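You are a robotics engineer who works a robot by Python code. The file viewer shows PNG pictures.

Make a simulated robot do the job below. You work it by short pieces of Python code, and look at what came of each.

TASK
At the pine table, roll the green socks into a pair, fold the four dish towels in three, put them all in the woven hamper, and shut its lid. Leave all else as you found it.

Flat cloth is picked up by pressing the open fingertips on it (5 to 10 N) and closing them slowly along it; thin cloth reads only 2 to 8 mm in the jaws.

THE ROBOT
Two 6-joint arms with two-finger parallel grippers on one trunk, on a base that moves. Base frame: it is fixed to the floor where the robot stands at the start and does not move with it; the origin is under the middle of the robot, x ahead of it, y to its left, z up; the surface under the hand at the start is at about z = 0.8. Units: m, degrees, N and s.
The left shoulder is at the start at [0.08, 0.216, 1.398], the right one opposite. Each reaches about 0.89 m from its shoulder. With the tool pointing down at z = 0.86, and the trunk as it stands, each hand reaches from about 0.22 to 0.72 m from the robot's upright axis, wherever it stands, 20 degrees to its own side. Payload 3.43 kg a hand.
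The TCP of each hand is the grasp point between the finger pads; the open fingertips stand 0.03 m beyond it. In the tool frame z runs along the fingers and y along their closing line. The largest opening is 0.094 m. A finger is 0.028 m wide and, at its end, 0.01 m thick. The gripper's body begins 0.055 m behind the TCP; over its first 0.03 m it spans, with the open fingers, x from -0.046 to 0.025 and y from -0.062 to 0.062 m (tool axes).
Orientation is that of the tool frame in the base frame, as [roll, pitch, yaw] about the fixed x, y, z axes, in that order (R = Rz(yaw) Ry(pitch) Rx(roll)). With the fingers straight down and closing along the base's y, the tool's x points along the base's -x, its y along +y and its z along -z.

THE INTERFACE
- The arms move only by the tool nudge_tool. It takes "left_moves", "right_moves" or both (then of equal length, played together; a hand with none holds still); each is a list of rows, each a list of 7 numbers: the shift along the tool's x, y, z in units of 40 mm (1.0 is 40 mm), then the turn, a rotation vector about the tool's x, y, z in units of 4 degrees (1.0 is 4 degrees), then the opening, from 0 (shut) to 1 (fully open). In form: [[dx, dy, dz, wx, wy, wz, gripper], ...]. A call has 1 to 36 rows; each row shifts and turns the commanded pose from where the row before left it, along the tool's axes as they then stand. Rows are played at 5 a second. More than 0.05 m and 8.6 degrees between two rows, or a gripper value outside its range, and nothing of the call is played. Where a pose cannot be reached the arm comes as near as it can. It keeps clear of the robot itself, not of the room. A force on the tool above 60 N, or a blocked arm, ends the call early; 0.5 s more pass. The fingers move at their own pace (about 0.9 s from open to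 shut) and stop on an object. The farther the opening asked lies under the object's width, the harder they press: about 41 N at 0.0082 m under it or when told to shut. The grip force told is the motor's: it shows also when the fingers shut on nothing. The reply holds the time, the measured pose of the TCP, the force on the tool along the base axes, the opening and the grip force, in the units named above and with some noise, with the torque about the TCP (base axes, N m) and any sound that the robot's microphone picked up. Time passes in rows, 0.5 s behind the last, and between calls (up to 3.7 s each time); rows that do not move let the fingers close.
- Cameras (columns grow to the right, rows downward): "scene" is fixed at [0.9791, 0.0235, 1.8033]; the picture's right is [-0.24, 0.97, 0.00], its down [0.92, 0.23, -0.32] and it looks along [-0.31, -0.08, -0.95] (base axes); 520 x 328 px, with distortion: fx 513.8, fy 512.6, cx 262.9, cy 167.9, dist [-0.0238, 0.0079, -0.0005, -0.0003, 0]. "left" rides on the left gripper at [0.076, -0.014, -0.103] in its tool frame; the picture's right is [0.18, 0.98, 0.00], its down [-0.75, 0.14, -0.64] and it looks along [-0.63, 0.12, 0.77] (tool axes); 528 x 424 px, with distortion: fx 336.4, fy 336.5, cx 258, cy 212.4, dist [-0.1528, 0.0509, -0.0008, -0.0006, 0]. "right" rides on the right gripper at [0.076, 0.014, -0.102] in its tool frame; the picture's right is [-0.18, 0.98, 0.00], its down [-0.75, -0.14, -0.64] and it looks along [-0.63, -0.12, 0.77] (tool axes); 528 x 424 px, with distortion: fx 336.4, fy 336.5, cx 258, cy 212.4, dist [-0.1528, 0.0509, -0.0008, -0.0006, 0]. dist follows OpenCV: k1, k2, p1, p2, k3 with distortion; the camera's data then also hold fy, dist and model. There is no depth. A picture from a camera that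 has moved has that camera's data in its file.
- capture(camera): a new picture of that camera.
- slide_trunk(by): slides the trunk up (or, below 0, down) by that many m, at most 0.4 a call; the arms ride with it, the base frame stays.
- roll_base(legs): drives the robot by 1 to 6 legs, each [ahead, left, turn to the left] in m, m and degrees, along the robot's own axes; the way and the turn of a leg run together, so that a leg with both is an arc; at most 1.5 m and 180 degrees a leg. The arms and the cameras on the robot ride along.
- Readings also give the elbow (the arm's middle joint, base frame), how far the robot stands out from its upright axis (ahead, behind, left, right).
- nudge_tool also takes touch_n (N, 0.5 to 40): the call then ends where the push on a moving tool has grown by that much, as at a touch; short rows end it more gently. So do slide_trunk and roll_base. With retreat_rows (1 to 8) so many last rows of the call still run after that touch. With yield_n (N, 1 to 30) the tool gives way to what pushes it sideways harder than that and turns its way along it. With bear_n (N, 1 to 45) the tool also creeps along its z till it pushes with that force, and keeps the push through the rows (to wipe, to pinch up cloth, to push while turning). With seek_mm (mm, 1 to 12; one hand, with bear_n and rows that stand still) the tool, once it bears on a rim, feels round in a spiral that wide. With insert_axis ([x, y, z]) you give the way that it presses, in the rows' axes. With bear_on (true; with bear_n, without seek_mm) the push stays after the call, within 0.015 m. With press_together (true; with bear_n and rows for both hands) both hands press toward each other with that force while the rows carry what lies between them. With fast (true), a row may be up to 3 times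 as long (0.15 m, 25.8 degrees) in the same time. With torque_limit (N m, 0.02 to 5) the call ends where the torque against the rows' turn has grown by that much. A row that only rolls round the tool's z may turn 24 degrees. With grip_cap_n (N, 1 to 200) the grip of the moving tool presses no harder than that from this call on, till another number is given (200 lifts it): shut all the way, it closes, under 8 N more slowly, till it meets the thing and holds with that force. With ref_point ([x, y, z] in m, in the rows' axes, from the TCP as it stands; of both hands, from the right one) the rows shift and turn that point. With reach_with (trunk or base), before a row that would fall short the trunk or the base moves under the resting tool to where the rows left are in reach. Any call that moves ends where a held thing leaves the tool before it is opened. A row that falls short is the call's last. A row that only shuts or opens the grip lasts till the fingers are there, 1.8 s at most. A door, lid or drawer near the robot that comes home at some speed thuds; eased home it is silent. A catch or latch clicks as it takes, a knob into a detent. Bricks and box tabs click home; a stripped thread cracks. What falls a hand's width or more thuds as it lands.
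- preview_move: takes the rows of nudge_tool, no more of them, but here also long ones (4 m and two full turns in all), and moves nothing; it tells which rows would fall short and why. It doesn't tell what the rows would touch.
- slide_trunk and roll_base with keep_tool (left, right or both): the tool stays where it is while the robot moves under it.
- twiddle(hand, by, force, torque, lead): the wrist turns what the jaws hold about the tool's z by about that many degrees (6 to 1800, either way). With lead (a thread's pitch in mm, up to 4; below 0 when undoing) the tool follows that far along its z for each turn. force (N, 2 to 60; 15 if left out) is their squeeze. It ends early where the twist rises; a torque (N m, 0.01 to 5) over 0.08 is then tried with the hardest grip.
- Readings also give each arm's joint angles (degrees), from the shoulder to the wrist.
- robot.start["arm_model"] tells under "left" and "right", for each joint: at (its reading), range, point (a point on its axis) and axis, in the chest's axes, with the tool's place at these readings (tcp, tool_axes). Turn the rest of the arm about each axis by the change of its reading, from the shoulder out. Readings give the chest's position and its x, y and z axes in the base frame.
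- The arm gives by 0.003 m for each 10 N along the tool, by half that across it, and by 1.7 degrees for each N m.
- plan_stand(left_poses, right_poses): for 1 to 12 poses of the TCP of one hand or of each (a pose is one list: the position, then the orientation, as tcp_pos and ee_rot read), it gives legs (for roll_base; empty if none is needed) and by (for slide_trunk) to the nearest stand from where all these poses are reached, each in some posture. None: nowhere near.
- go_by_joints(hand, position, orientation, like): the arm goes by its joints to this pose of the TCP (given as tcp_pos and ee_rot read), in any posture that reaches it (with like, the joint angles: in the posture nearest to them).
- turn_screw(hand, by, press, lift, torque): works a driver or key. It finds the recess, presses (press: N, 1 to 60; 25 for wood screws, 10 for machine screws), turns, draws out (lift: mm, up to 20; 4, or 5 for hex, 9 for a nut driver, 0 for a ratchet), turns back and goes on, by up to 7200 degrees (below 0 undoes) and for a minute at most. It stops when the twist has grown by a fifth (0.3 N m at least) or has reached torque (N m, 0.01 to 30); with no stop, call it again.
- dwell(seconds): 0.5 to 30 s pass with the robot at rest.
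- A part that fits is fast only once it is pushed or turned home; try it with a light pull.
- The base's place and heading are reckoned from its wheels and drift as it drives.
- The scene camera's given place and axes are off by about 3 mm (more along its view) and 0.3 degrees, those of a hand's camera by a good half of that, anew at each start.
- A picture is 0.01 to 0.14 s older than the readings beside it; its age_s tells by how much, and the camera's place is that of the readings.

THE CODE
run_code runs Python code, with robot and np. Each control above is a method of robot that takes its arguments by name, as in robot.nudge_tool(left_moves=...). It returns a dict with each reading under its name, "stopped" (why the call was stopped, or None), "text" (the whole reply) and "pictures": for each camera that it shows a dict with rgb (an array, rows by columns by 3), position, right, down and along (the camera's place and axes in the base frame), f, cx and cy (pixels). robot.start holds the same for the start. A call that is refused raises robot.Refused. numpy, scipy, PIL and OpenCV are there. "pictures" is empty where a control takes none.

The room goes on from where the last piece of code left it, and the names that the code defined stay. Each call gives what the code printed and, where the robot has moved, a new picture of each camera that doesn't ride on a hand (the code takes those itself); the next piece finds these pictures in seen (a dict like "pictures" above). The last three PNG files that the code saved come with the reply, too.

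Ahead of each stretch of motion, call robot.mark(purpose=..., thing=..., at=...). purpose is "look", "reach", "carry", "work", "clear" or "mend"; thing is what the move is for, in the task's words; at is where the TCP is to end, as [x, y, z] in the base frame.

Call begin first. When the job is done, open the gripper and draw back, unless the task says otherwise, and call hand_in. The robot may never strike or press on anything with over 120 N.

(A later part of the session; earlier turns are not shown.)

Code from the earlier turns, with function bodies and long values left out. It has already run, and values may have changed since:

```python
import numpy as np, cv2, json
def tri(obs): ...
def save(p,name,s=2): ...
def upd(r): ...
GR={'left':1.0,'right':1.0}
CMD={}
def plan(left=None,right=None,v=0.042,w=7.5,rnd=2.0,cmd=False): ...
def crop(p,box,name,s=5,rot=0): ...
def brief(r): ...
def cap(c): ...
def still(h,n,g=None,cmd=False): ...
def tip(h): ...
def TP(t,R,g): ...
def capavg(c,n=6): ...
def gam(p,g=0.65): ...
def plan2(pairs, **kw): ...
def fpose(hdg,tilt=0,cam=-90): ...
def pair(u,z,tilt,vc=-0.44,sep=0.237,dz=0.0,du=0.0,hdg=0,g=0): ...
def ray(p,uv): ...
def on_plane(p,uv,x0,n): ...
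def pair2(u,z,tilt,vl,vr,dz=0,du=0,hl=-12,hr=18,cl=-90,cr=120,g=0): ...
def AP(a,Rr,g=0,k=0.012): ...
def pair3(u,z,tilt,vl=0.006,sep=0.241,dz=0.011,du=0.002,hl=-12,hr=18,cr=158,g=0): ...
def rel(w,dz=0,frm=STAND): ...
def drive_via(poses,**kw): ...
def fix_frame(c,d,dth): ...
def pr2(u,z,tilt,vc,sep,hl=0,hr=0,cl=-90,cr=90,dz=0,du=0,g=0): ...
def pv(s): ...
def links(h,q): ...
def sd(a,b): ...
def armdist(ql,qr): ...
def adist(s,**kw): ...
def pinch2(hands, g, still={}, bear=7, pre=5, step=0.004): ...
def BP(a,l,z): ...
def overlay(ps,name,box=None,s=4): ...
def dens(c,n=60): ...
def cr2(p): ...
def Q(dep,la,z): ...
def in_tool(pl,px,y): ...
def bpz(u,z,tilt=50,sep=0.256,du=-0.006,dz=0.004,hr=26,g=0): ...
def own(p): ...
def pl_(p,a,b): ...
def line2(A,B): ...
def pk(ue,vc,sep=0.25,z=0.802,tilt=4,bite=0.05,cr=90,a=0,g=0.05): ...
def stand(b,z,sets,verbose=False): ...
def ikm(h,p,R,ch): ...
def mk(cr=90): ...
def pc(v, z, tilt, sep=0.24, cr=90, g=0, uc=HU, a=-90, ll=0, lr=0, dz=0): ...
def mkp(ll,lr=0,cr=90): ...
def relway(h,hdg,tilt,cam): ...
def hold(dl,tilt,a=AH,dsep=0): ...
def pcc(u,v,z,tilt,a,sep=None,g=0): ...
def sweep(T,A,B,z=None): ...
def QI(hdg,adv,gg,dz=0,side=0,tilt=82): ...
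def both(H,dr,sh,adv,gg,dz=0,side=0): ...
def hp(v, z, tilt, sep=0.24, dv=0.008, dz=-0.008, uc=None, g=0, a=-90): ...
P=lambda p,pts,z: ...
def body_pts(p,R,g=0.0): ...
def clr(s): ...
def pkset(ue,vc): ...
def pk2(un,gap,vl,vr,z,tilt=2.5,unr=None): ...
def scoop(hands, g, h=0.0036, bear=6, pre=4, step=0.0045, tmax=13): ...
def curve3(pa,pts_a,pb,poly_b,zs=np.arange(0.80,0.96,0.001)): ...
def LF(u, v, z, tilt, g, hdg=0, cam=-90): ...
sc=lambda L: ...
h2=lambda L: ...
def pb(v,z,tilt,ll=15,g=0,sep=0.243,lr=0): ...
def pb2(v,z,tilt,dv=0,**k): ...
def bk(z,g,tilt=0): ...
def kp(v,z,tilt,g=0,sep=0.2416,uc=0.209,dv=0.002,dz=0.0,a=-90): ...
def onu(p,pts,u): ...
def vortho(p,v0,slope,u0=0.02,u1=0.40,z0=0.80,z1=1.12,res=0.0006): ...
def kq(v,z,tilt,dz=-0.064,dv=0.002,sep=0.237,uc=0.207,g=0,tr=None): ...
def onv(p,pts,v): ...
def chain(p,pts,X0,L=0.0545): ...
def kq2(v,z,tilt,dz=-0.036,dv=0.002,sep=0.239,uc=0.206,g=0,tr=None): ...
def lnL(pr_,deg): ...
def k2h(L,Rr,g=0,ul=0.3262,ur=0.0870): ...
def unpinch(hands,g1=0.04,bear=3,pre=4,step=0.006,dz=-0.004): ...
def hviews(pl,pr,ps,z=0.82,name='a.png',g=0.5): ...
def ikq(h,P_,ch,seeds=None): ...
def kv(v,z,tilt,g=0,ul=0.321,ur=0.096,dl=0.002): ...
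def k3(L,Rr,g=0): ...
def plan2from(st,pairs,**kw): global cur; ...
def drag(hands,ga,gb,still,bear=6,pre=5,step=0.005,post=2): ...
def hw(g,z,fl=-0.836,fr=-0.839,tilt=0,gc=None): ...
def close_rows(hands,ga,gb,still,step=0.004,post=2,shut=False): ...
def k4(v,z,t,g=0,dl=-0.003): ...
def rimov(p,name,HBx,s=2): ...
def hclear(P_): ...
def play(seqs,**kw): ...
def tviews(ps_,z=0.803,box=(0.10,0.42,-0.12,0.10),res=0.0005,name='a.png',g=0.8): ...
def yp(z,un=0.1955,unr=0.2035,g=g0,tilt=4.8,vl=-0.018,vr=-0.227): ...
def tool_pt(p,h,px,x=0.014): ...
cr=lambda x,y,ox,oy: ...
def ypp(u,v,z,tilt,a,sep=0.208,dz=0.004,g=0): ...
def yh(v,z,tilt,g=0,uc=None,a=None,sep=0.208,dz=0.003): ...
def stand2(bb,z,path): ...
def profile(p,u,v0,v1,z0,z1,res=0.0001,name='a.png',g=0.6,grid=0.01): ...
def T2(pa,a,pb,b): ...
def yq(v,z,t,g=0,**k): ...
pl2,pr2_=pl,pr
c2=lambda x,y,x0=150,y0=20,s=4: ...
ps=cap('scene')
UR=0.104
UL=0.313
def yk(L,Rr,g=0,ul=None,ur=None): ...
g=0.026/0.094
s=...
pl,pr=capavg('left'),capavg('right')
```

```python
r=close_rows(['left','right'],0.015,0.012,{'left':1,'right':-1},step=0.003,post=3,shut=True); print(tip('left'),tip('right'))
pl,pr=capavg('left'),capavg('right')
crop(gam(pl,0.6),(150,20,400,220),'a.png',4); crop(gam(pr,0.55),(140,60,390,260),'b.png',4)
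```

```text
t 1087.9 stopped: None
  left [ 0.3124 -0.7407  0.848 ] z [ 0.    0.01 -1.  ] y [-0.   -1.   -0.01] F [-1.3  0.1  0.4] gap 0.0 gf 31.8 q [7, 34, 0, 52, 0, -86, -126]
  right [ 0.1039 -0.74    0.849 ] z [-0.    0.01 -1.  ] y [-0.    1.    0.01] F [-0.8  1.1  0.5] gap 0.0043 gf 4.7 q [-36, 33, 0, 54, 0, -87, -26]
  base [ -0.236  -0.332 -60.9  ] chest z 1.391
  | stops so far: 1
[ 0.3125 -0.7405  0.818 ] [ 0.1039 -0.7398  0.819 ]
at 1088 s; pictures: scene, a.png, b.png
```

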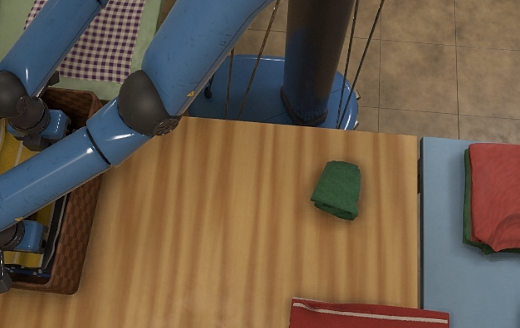

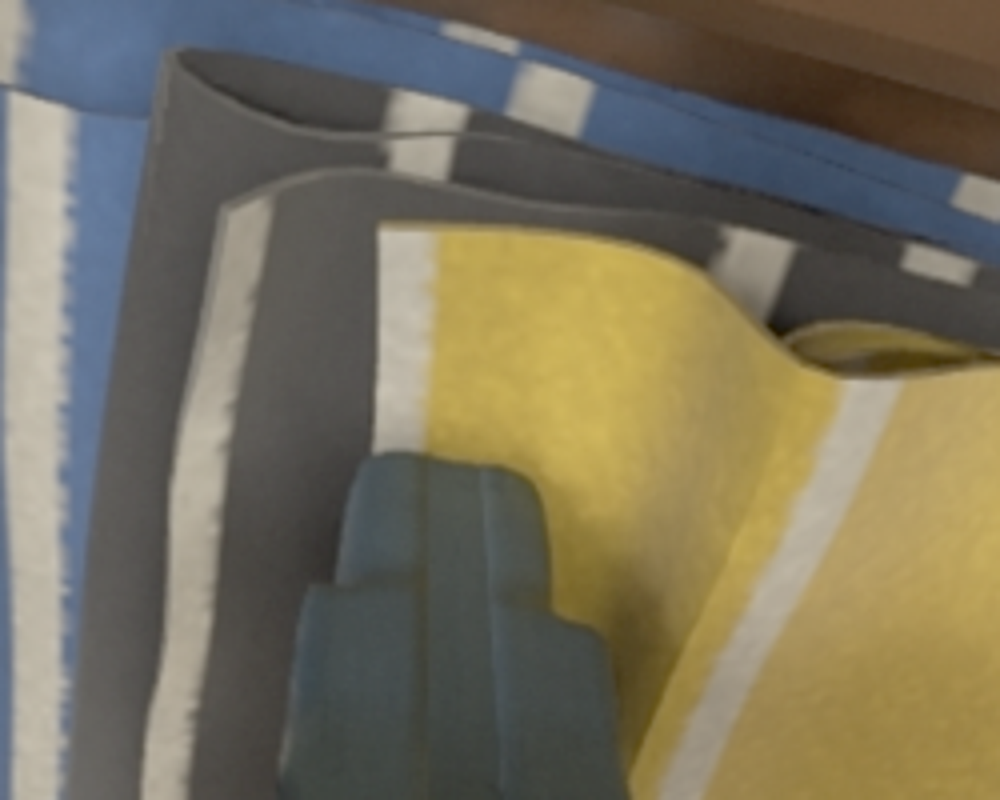

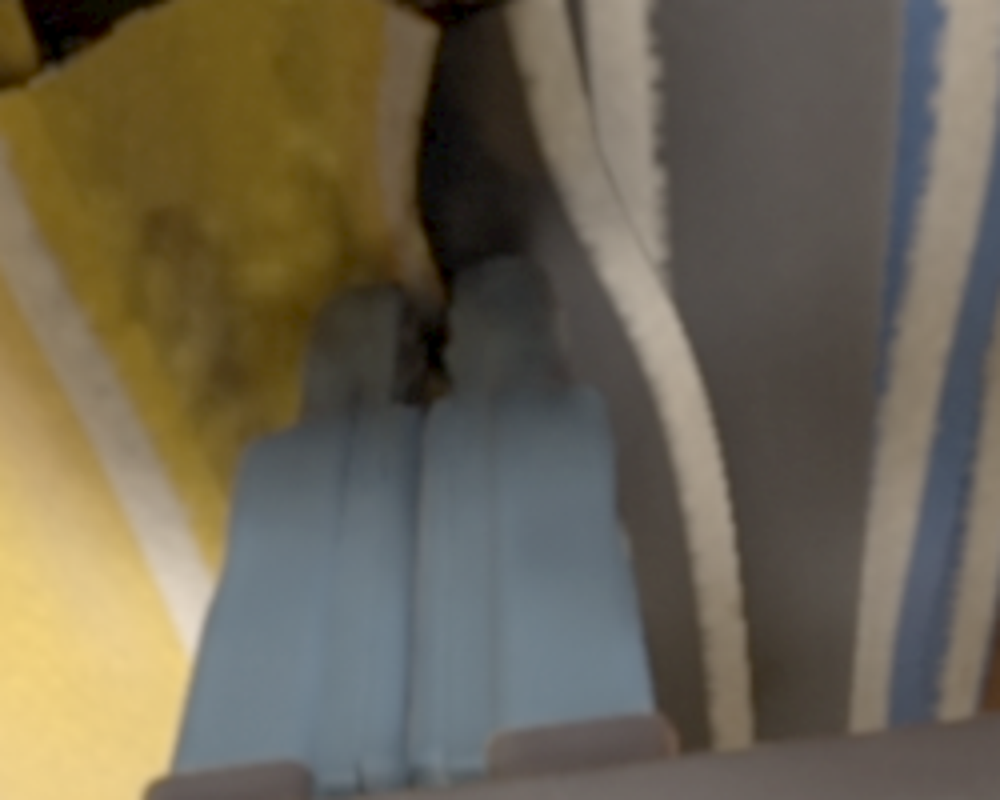

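```python
s=plan2([yq(-0.739,0.826,0,0.012),yq(-0.742,0.834,0,0.026)],v=0.005,w=4,rnd=1)
s={h:still(h,2,0.012/0.094)+[(p,R,max(g,0.012/0.094)) for p,R,g in v] for h,v in s.items()}
r=play(s); print(tip('left'),tip('right'))
pl,pr=capavg('left'),capavg('right')
crop(gam(pl,0.6),(150,20,400,220),'a.png',4); crop(gam(pr,0.55),(140,60,390,260),'b.png',4)
hviews(pl,pr,cap('scene'),0.819,'t.png')
```

```text
t 1090.2 stopped: None
  left [ 0.3129 -0.7416  0.8641] z [-0. -0. -1.] y [ 0.01 -1.    0.  ] F [-0.9 -1.4 -1. ] gap 0.0264 gf 0.0 q [7, 33, 0, 56, 0, -90, -126]
  right [ 0.1042 -0.7422  0.8627] z [-0. -0. -1.] y [-0.  1.  0.] F [-1.5  0.1 -1.8] gap 0.0264 gf 0.1 q [-36, 33, 0, 57, 0, -90, -26]
  base [ -0.236  -0.332 -60.9  ] chest z 1.391
  | stops so far: 1
[ 0.3128 -0.7416  0.8341] [ 0.1041 -0.7422  0.8327]
at 1090 s; pictures: scene, a.png, b.png, t.png
```

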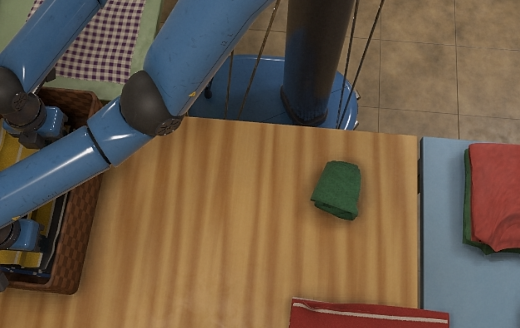

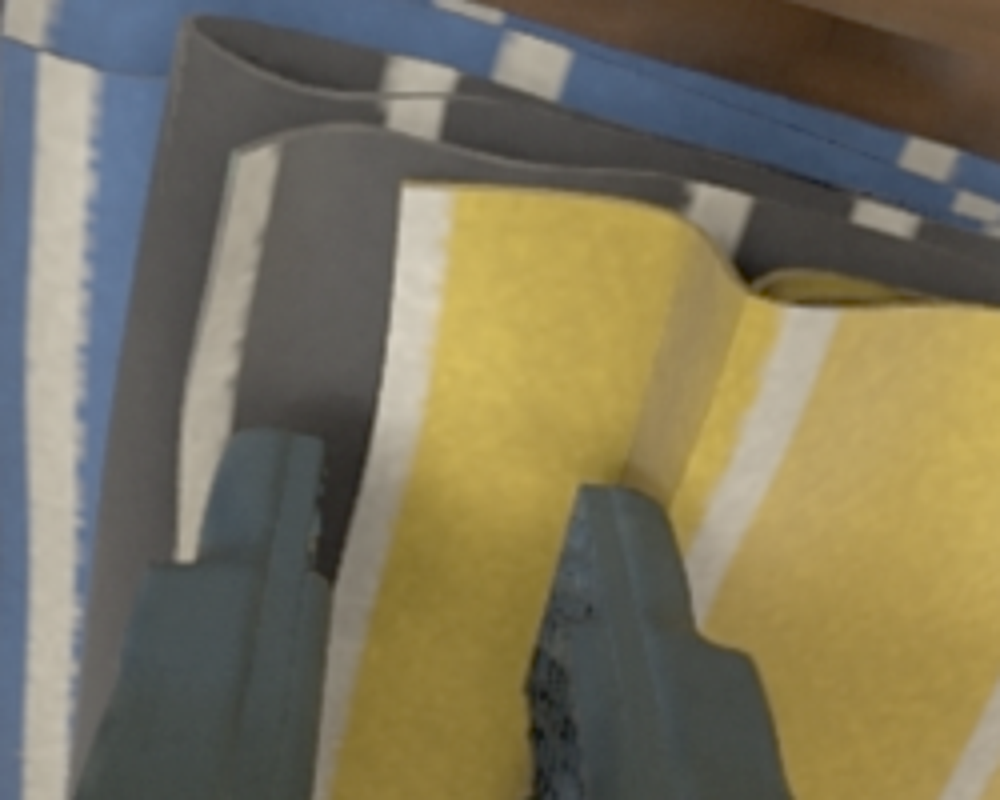

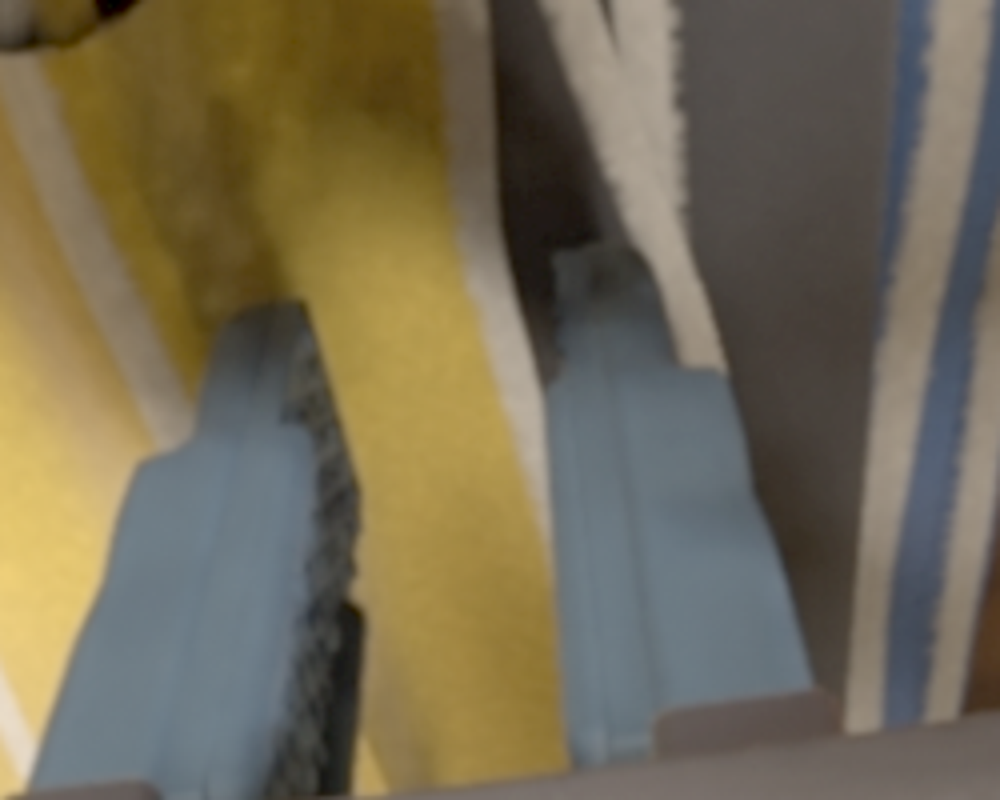

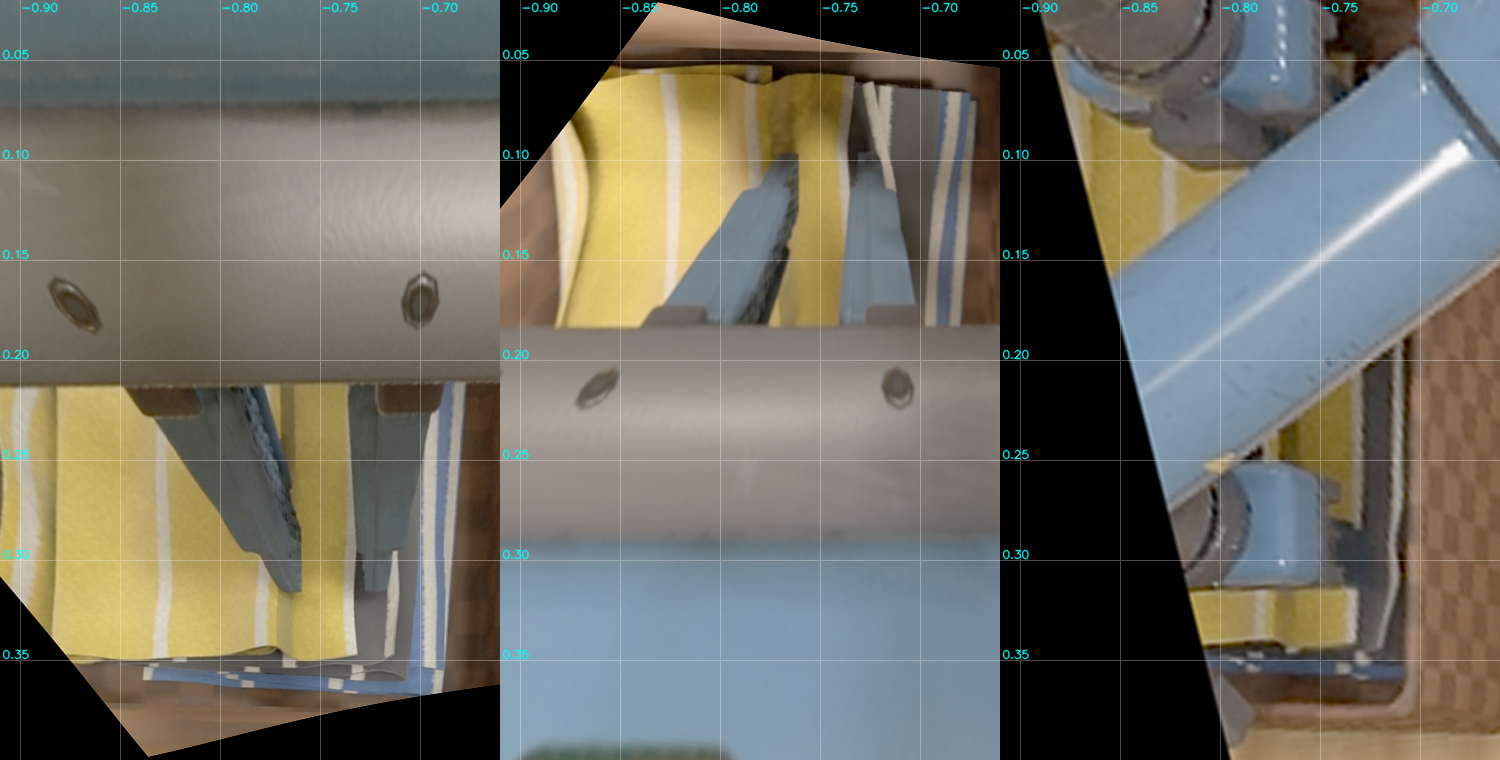

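```python
s=plan2([yk((-0.7415,0.8178,-3),(-0.7425,0.8178,-3),0.026)],v=0.006,w=2,rnd=1)
print(clr(s)); r=play(s,quiet=True)
r=drag(['left','right'],0.026,0.026,{},bear=4.5,pre=5,post=1); print(tip('left'),tip('right'))
pl,pr=capavg('left'),capavg('right')
crop(gam(pl,0.6),(150,20,400,220),'a.png',4); crop(gam(pr,0.55),(140,60,390,260),'b.png',4)
```

```text
{'left': 0.016, 'right': 0.011}
t 1093.1 stopped: None
  left [ 0.3133 -0.7427  0.8465] z [ 0.    0.05 -1.  ] y [-0.   -1.   -0.05] F [-1.   0.1  4.5] gap 0.0264 gf 0.0 q [7, 36, 0, 48, -2, -86, -125]
  right [ 0.1041 -0.7441  0.8455] z [ 0.    0.05 -1.  ] y [0.01 1.   0.05] F [-0.3 -0.3  3.8] gap 0.0264 gf 0.1 q [-34, 35, 0, 50, 2, -86, -27]
  base [ -0.236  -0.332 -60.9  ] chest z 1.3911
  | stops so far: 1
[ 0.3133 -0.7413  0.8165] [ 0.1041 -0.7427  0.8155]
at 1093 s; pictures: scene, a.png, b.png
```

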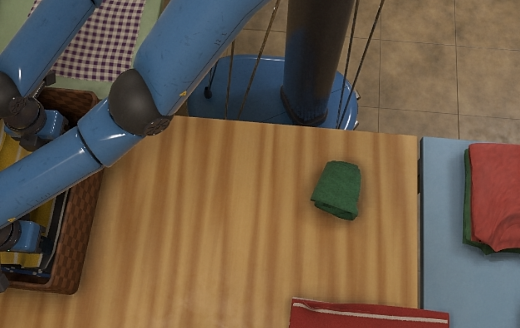

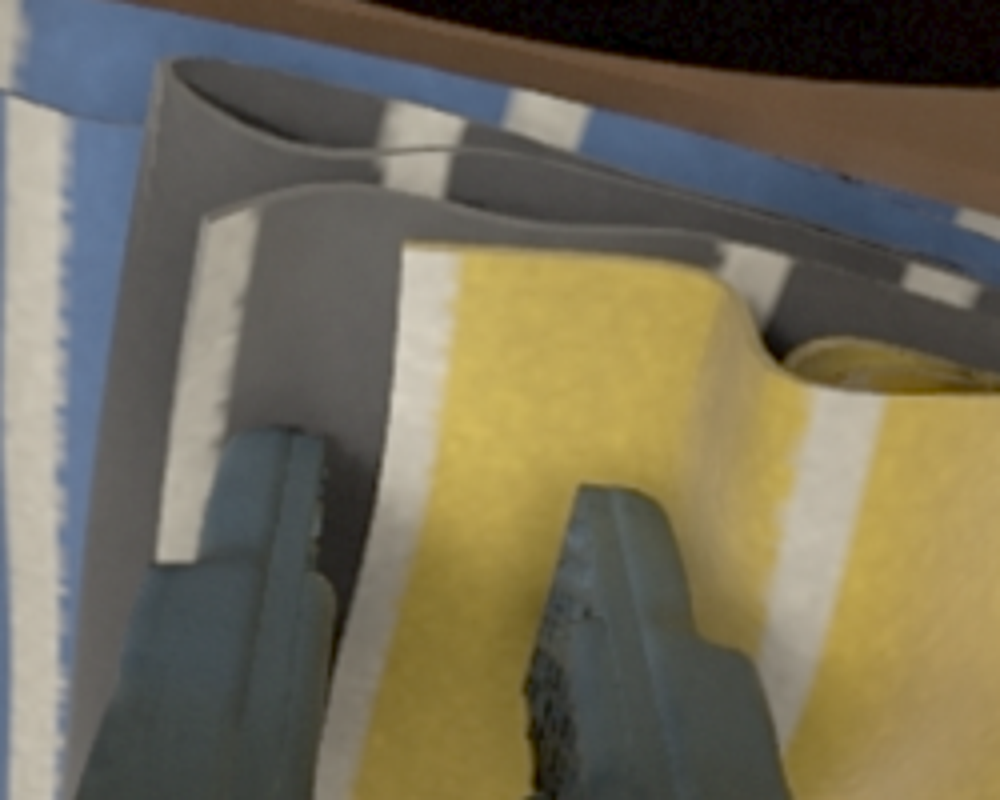

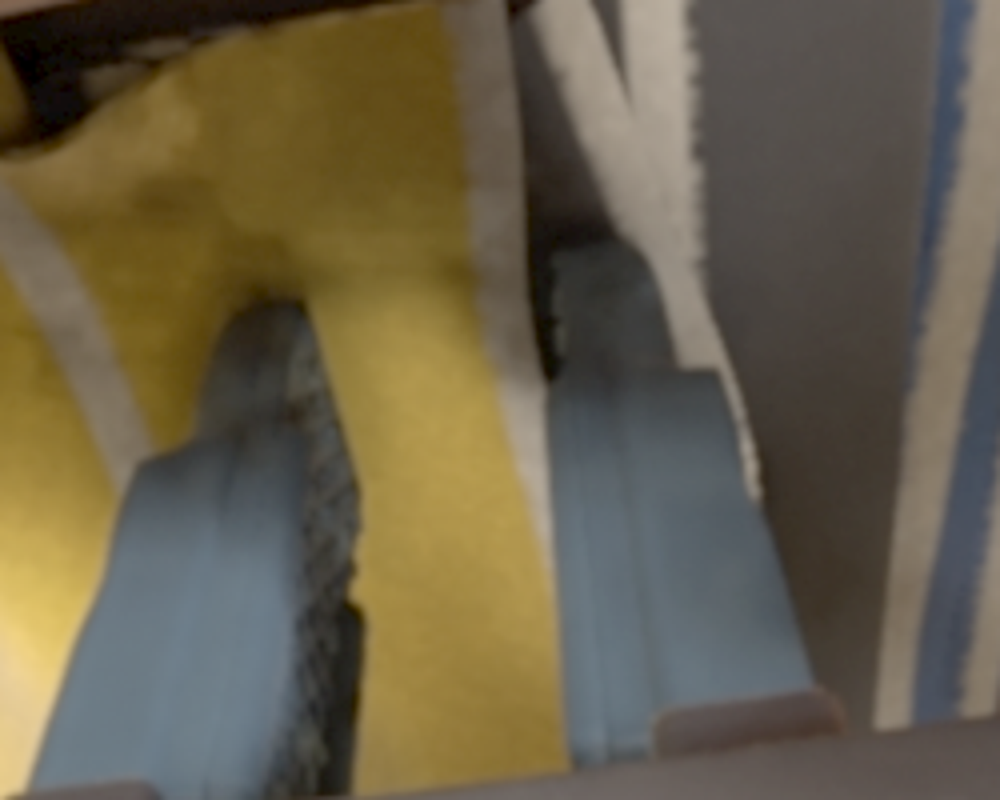

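```python
r=close_rows(['left','right'],0.026,0.015,{'left':1,'right':-1},step=0.0037,post=1); print(tip('left'),tip('right'))
pl,pr=capavg('left'),capavg('right')
crop(gam(pl,0.6),(150,20,400,220),'a.png',4); crop(gam(pr,0.55),(140,60,390,260),'b.png',4)
```

```text
t 1094.1 stopped: None
  left [ 0.3133 -0.7484  0.8463] z [ 0.    0.05 -1.  ] y [ 0.   -1.   -0.05] F [-1.1  0.2  1.6] gap 0.0154 gf 0.2 q [6, 38, 0, 44, -2, -85, -125]
  right [ 0.1043 -0.7482  0.8447] z [-0.    0.05 -1.  ] y [0.01 1.   0.05] F [-1.5  2.8  2.2] gap 0.0133 gf 2.0 q [-34, 36, 0, 49, 3, -86, -27]
  base [ -0.236  -0.332 -60.9  ] chest z 1.391
  | stops so far: 1
[ 0.3133 -0.7468  0.8163] [ 0.1043 -0.7467  0.8147]
at 1094 s; pictures: scene, a.png, b.png
```

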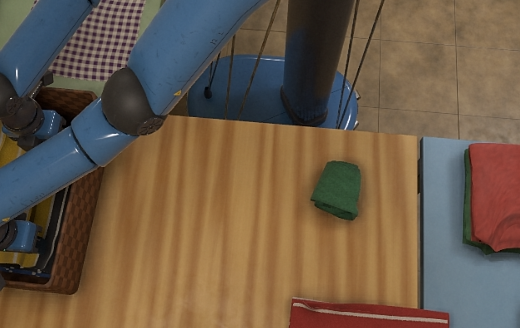

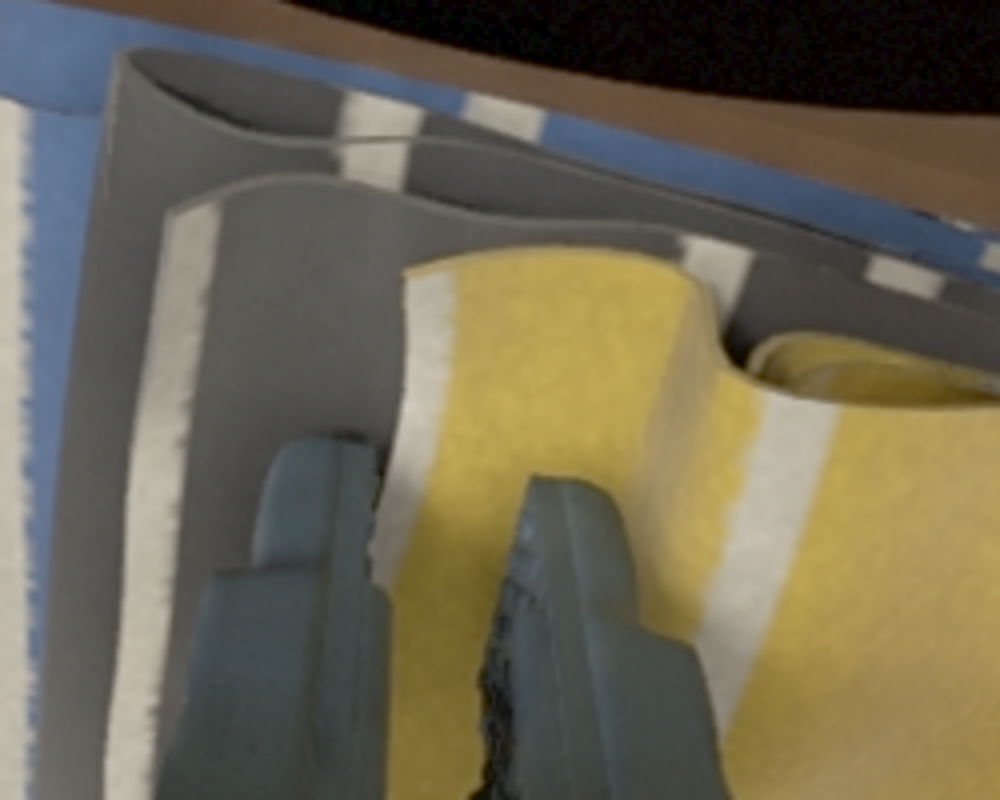

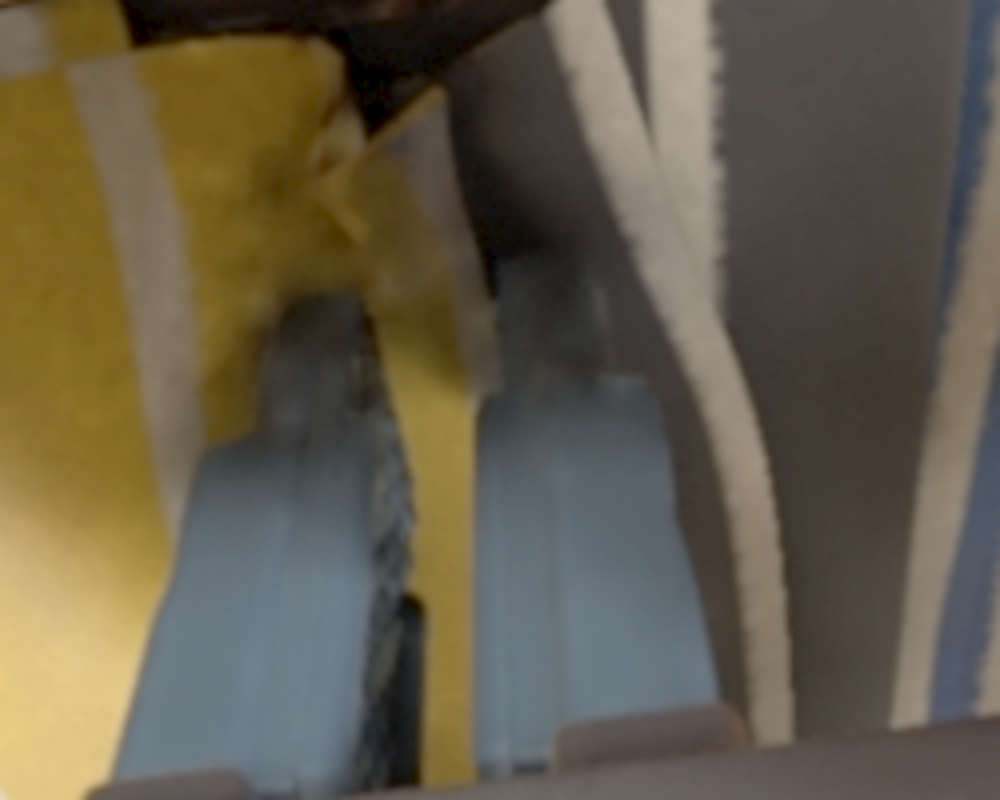

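```python
mv={}
for h,k in (('left',1),('right',-1)):
    rows=[[0,0,0,0,0,0,0.015/0.094]]*5+[[0,k*0.0015/0.04,0,0,0,0,0.012/0.094]]*1+[[0,k*0.0025/0.04,0,0,0,0,0]]*2+[[0,0,0,0,0,0,0]]*3
    mv[h+'_moves']=rows
r=upd(robot.nudge_tool(**mv,bear_n=7))
for h in ('left','right'): GR[h]=0; CMD.pop(h,None)
brief(r); print(tip('left'),tip('right'))
pl,pr=capavg('left'),capavg('right')
crop(gam(pl,0.6),(150,20,400,220),'a.png',4); crop(gam(pr,0.55),(140,60,390,260),'b.png',4)
```

```text
t 1096.8 stopped: None
  left [ 0.3136 -0.7539  0.8439] z [ 0.    0.05 -1.  ] y [ 0.   -1.   -0.05] F [-1.   1.2  9.2] gap 0.0 gf 31.7 q [6, 40, 0, 40, -2, -83, -124]
  right [ 0.1044 -0.754   0.8437] z [ 0.01  0.05 -1.  ] y [0.   1.   0.05] F [-0.8  3.   6. ] gap 0.0023 gf 13.7 q [-34, 36, 0, 47, 3, -84, -28]
  base [ -0.236  -0.332 -60.9  ] chest z 1.3911
  | stops so far: 1
[ 0.3137 -0.7524  0.8139] [ 0.1046 -0.7526  0.8137]
at 1097 s; pictures: scene, a.png, b.png
```

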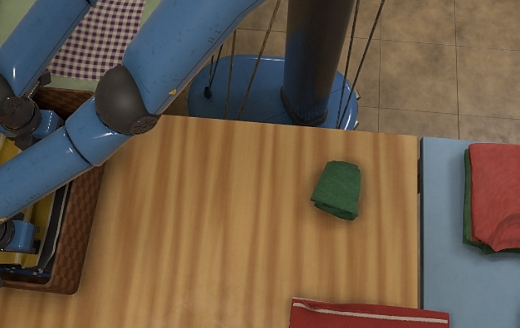

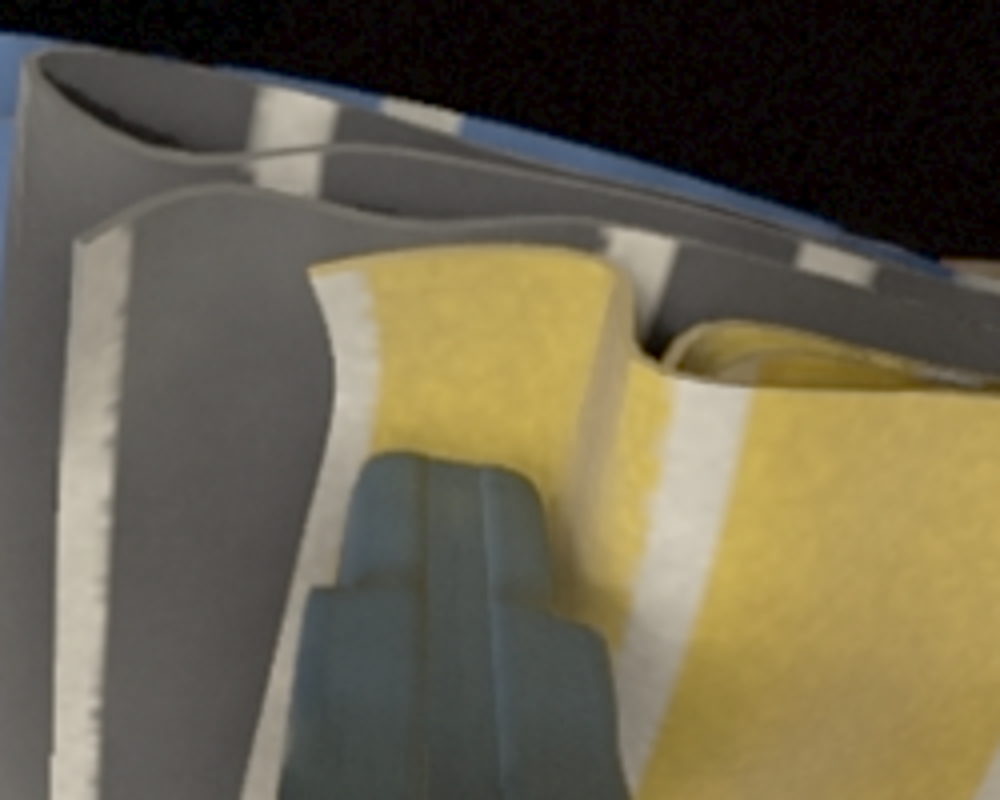

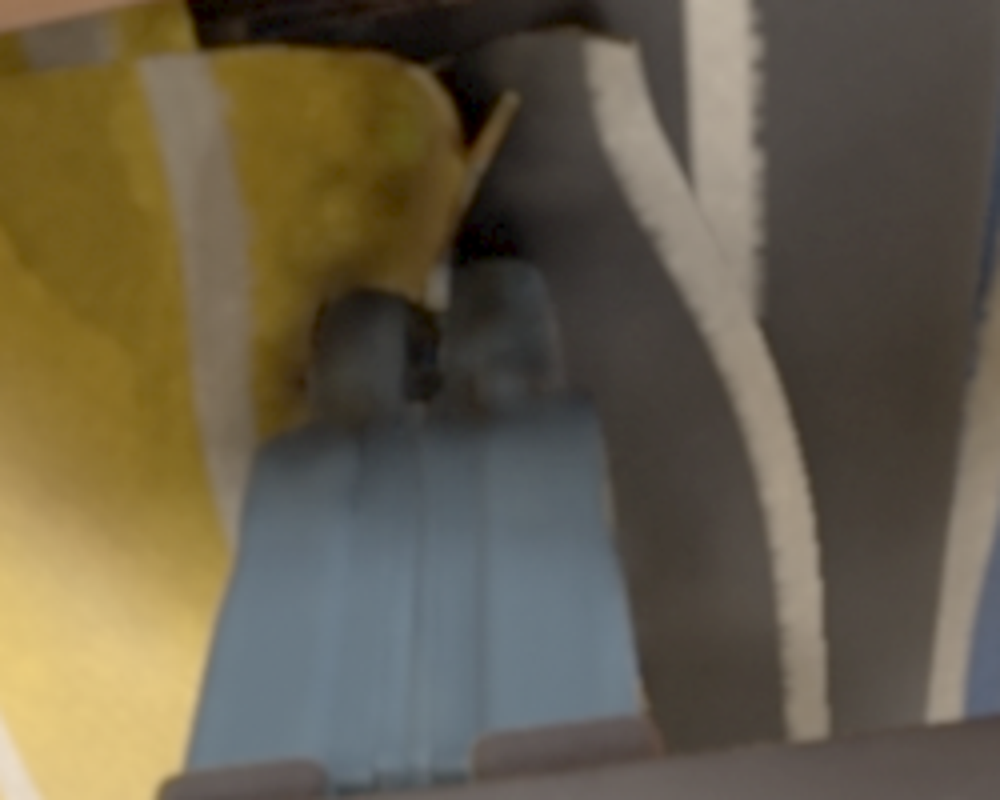

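```python
sL=plan(left=[TP([UL,-0.752,0.826],fpose(-90,-2,-90),0),TP([UL,-0.746,0.838],fpose(-90,0,-90),0.03/0.094)],v=0.006,rnd=1)['left']
sR=plan(right=[TP([UR,-0.753,0.83],fpose(-90,0,90),0),TP([UR,-0.758,0.862],fpose(-90,8,90),0)],v=0.008,w=2,rnd=1)['right']
n=max(len(sL),len(sR)); s={'left':sL+[sL[-1]]*(n-len(sL)),'right':sR+[sR[-1]]*(n-len(sR))}
print(clr(s)); r=play(s)
pl,pr,ps=capavg('left'),capavg('right'),cap('scene')
save(gam(pl,0.6),'l.png');save(gam(pr,0.6),'r.png')
```

```text
{'left': 0.016, 'right': 0.01}
t 1098.9 stopped: None
  left [ 0.3123 -0.7472  0.8641] z [ 0.    0.01 -1.  ] y [-0.01 -1.   -0.01] F [-0.  -3.  -0.4] gap 0.0302 gf 0.2 q [7, 34, 0, 54, 0, -89, -126]
  right [ 0.1034 -0.7556  0.8877] z [-0.   -0.13 -0.99] y [ 0.    0.99 -0.13] F [-1.7  1.1 -2.1] gap 0.0023 gf 13.6 q [-37, 31, 0, 64, -7, -92, -24]
  base [ -0.236  -0.332 -60.9  ] chest z 1.391
  | stops so far: 1
at 1099 s; pictures: scene, l.png, r.png
```

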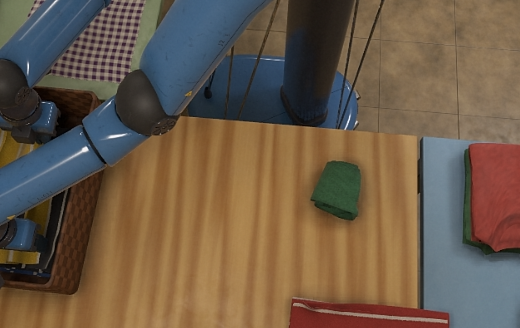

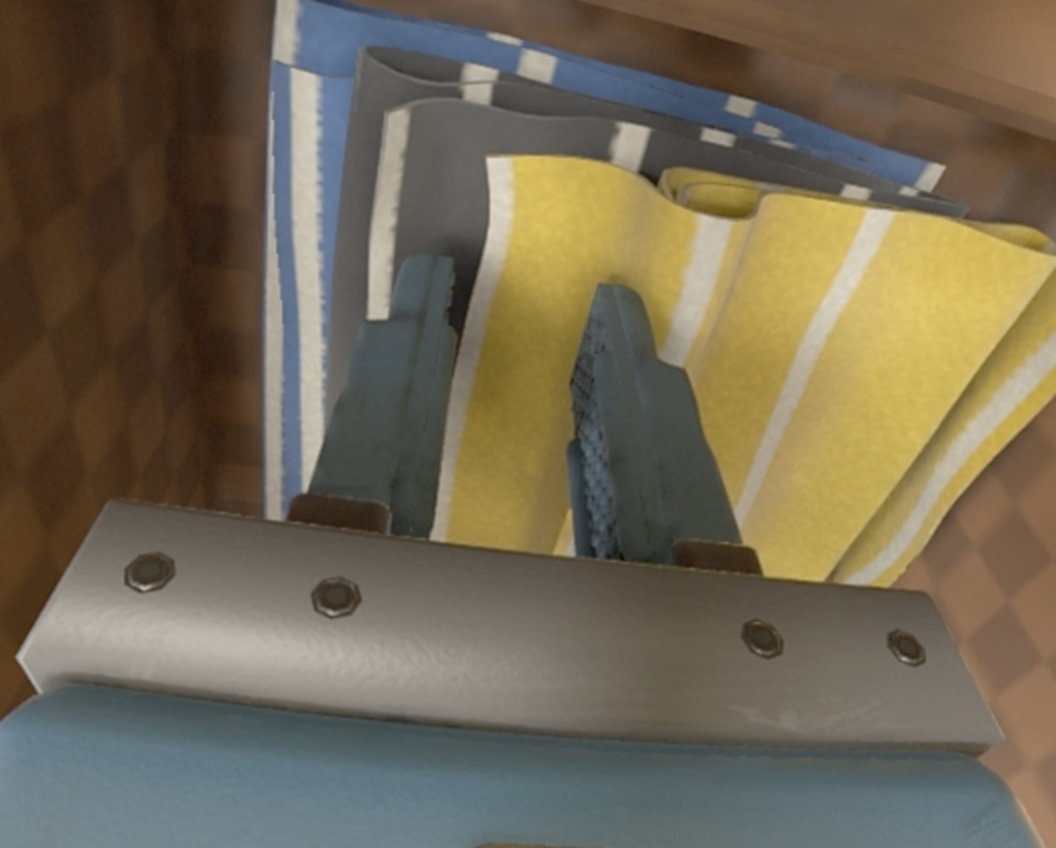

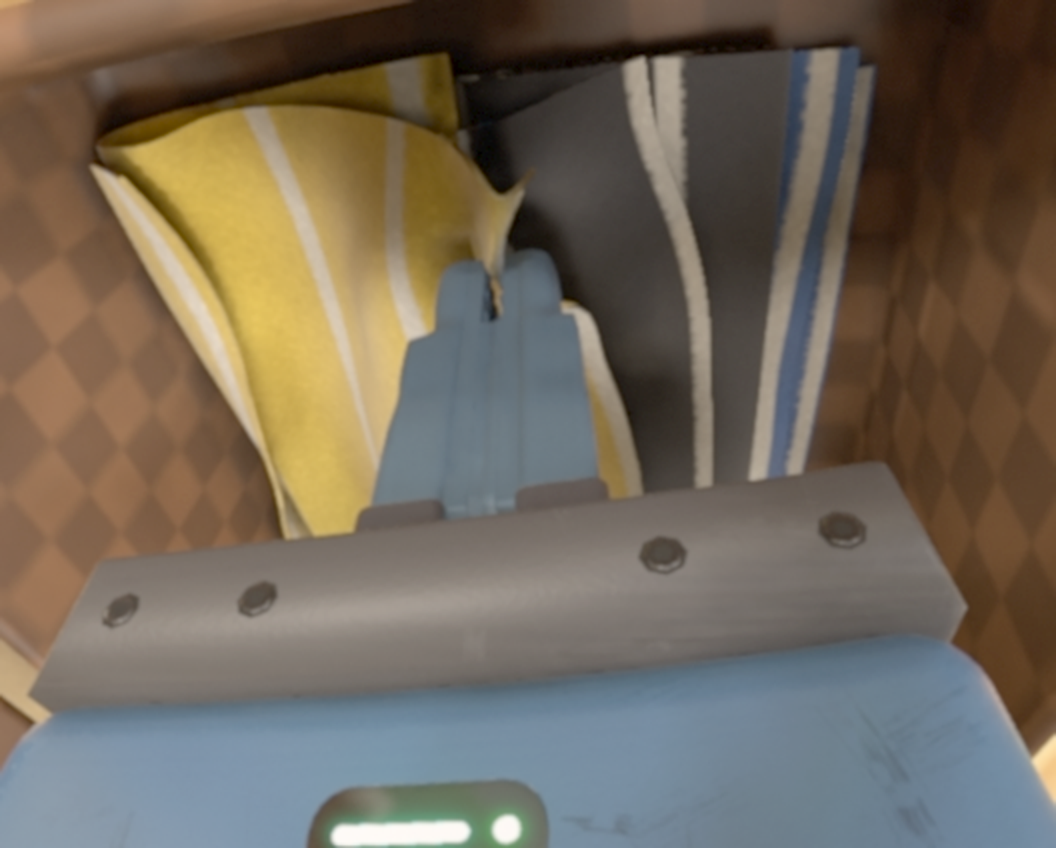

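```python
psa=capavg('scene'); crop(gam(psa,0.6),(0,170,80,290),'a.png',8)
crop(gam(pl,0.6),(150,40,400,290),'b.png',4)
```

```text
at 1099 s; pictures: a.png, b.png
```

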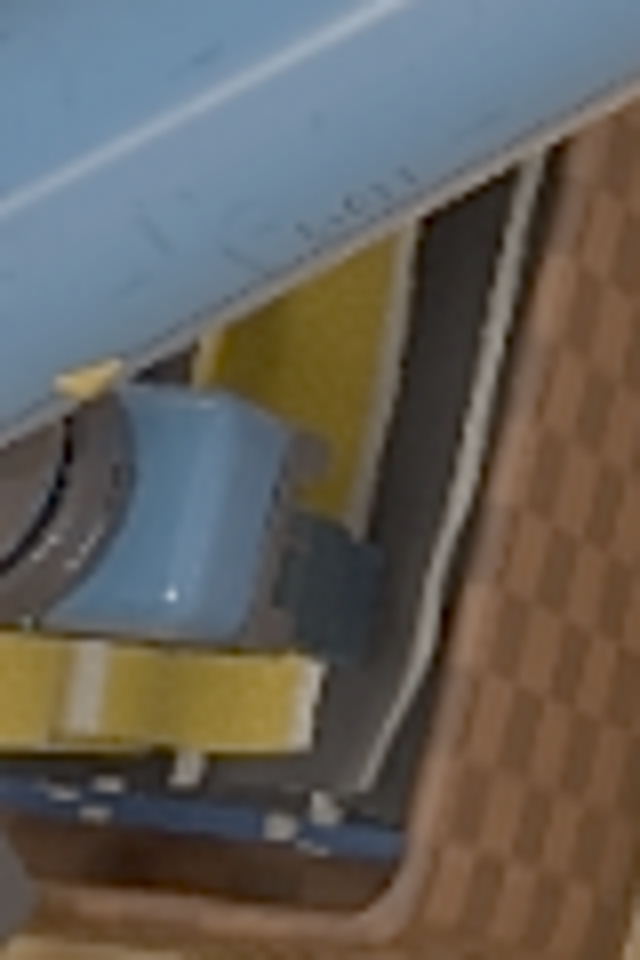

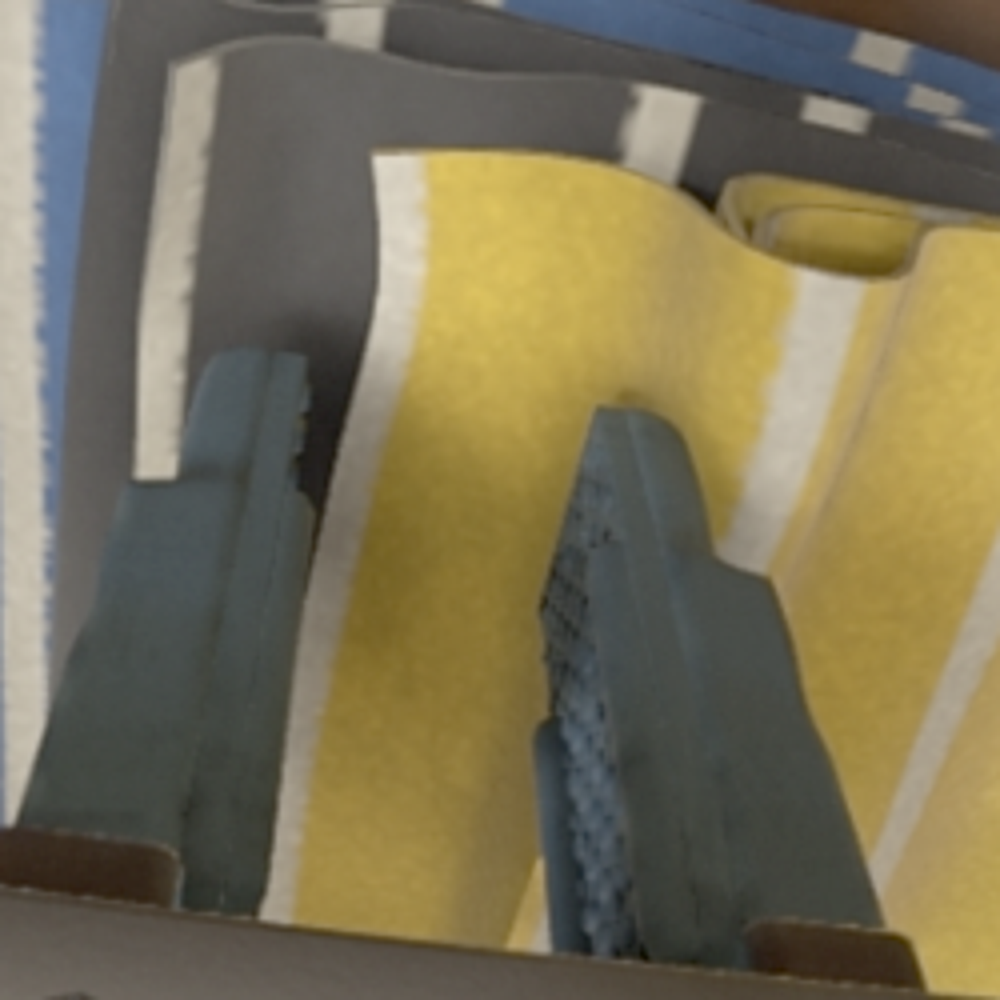

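```python
def t1(a,b): 
    X,e=tri([(pl,a),(psa,b)]); return X.round(4),np.round(e,4)
print('yellow corner',t1((150+373/4-.4,40+153/4-.4),(310/8-.44,170+748/8-.44)))
print('black corner',t1((150+170/4-.4,40+65/4-.4),(372/8-.44,170+790/8-.44)))
# hem curve: intersect left-camera rays with the surface swept by scene rays
def curve_match(pa,A,pb,B):
    B=np.array(B,float); t=np.linspace(0,len(B)-1,400); Bd=np.c_[np.interp(t,range(len(B)),B[:,0]),np.interp(t,range(len(B)),B[:,1])]
    for a in A:
        best=min((tri([(pa,a),(pb,tuple(b))]) for b in Bd),key=lambda x:x[1][0]); print(best[0].round(4),round(best[1][0],4))
A=[(150+x/4-.4,40+y/4-.4) for x,y in [(378,280),(345,420),(315,540),(290,700),(262,915)]]
B=[(x/8-.44,170+y/8-.44) for x,y in [(310,748),(325,662),(366,535),(385,450),(405,350),(420,225)]]
curve_match(pl,A,psa,B)
```

```text
yellow corner (array([ 0.3365, -0.7362,  0.8133]), array([0.0027, 0.0027]))
black corner (array([ 0.3463, -0.714 ,  0.8262]), array([0.0026, 0.0026]))
[ 0.3241 -0.738   0.8136] 0.0
[ 0.3058 -0.7367  0.8159] 0.0
[ 0.2867 -0.7353  0.8151] 0.0
[ 0.2571 -0.7352  0.8143] 0.0
[ 0.2136 -0.7357  0.8195] 0.0
at 1099 s; pictures: none, as the robot has not moved
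```

```python
s=plan(right=[TP([UR+0.006,-0.752,0.905],fpose(-90,14,90),0)],v=0.012,w=2,rnd=1)
print(clr(s),min(adist(s))); r=play(s)
plp=pl; pl,pr,psa=capavg('left'),capavg('right'),capavg('scene')
save(gam(pl,0.6),'l.png');save(gam(pr,0.6),'r.png'); crop(gam(psa,0.6),(0,150,80,290),'a.png',7)
```

```text
{'right': 0.04} 0.138
t 1100.3 stopped: None
  left [ 0.3123 -0.7472  0.8641] z [ 0.    0.01 -1.  ] y [-0.01 -1.   -0.01] F [-0.1 -3.  -0.4] gap 0.0302 gf 0.0 q [7, 34, 0, 54, 0, -89, -126]
  right [ 0.1097 -0.7444  0.9342] z [ 0.   -0.24 -0.97] y [-0.    0.97 -0.24] F [-1.1 -0.5 -1.4] gap 0.0023 gf 13.4 q [-40, 30, 0, 73, -13, -98, -24]
  base [ -0.236  -0.332 -60.9  ] chest z 1.391
  | stops so far: 1
at 1101 s; pictures: scene, l.png, r.png, a.png
```

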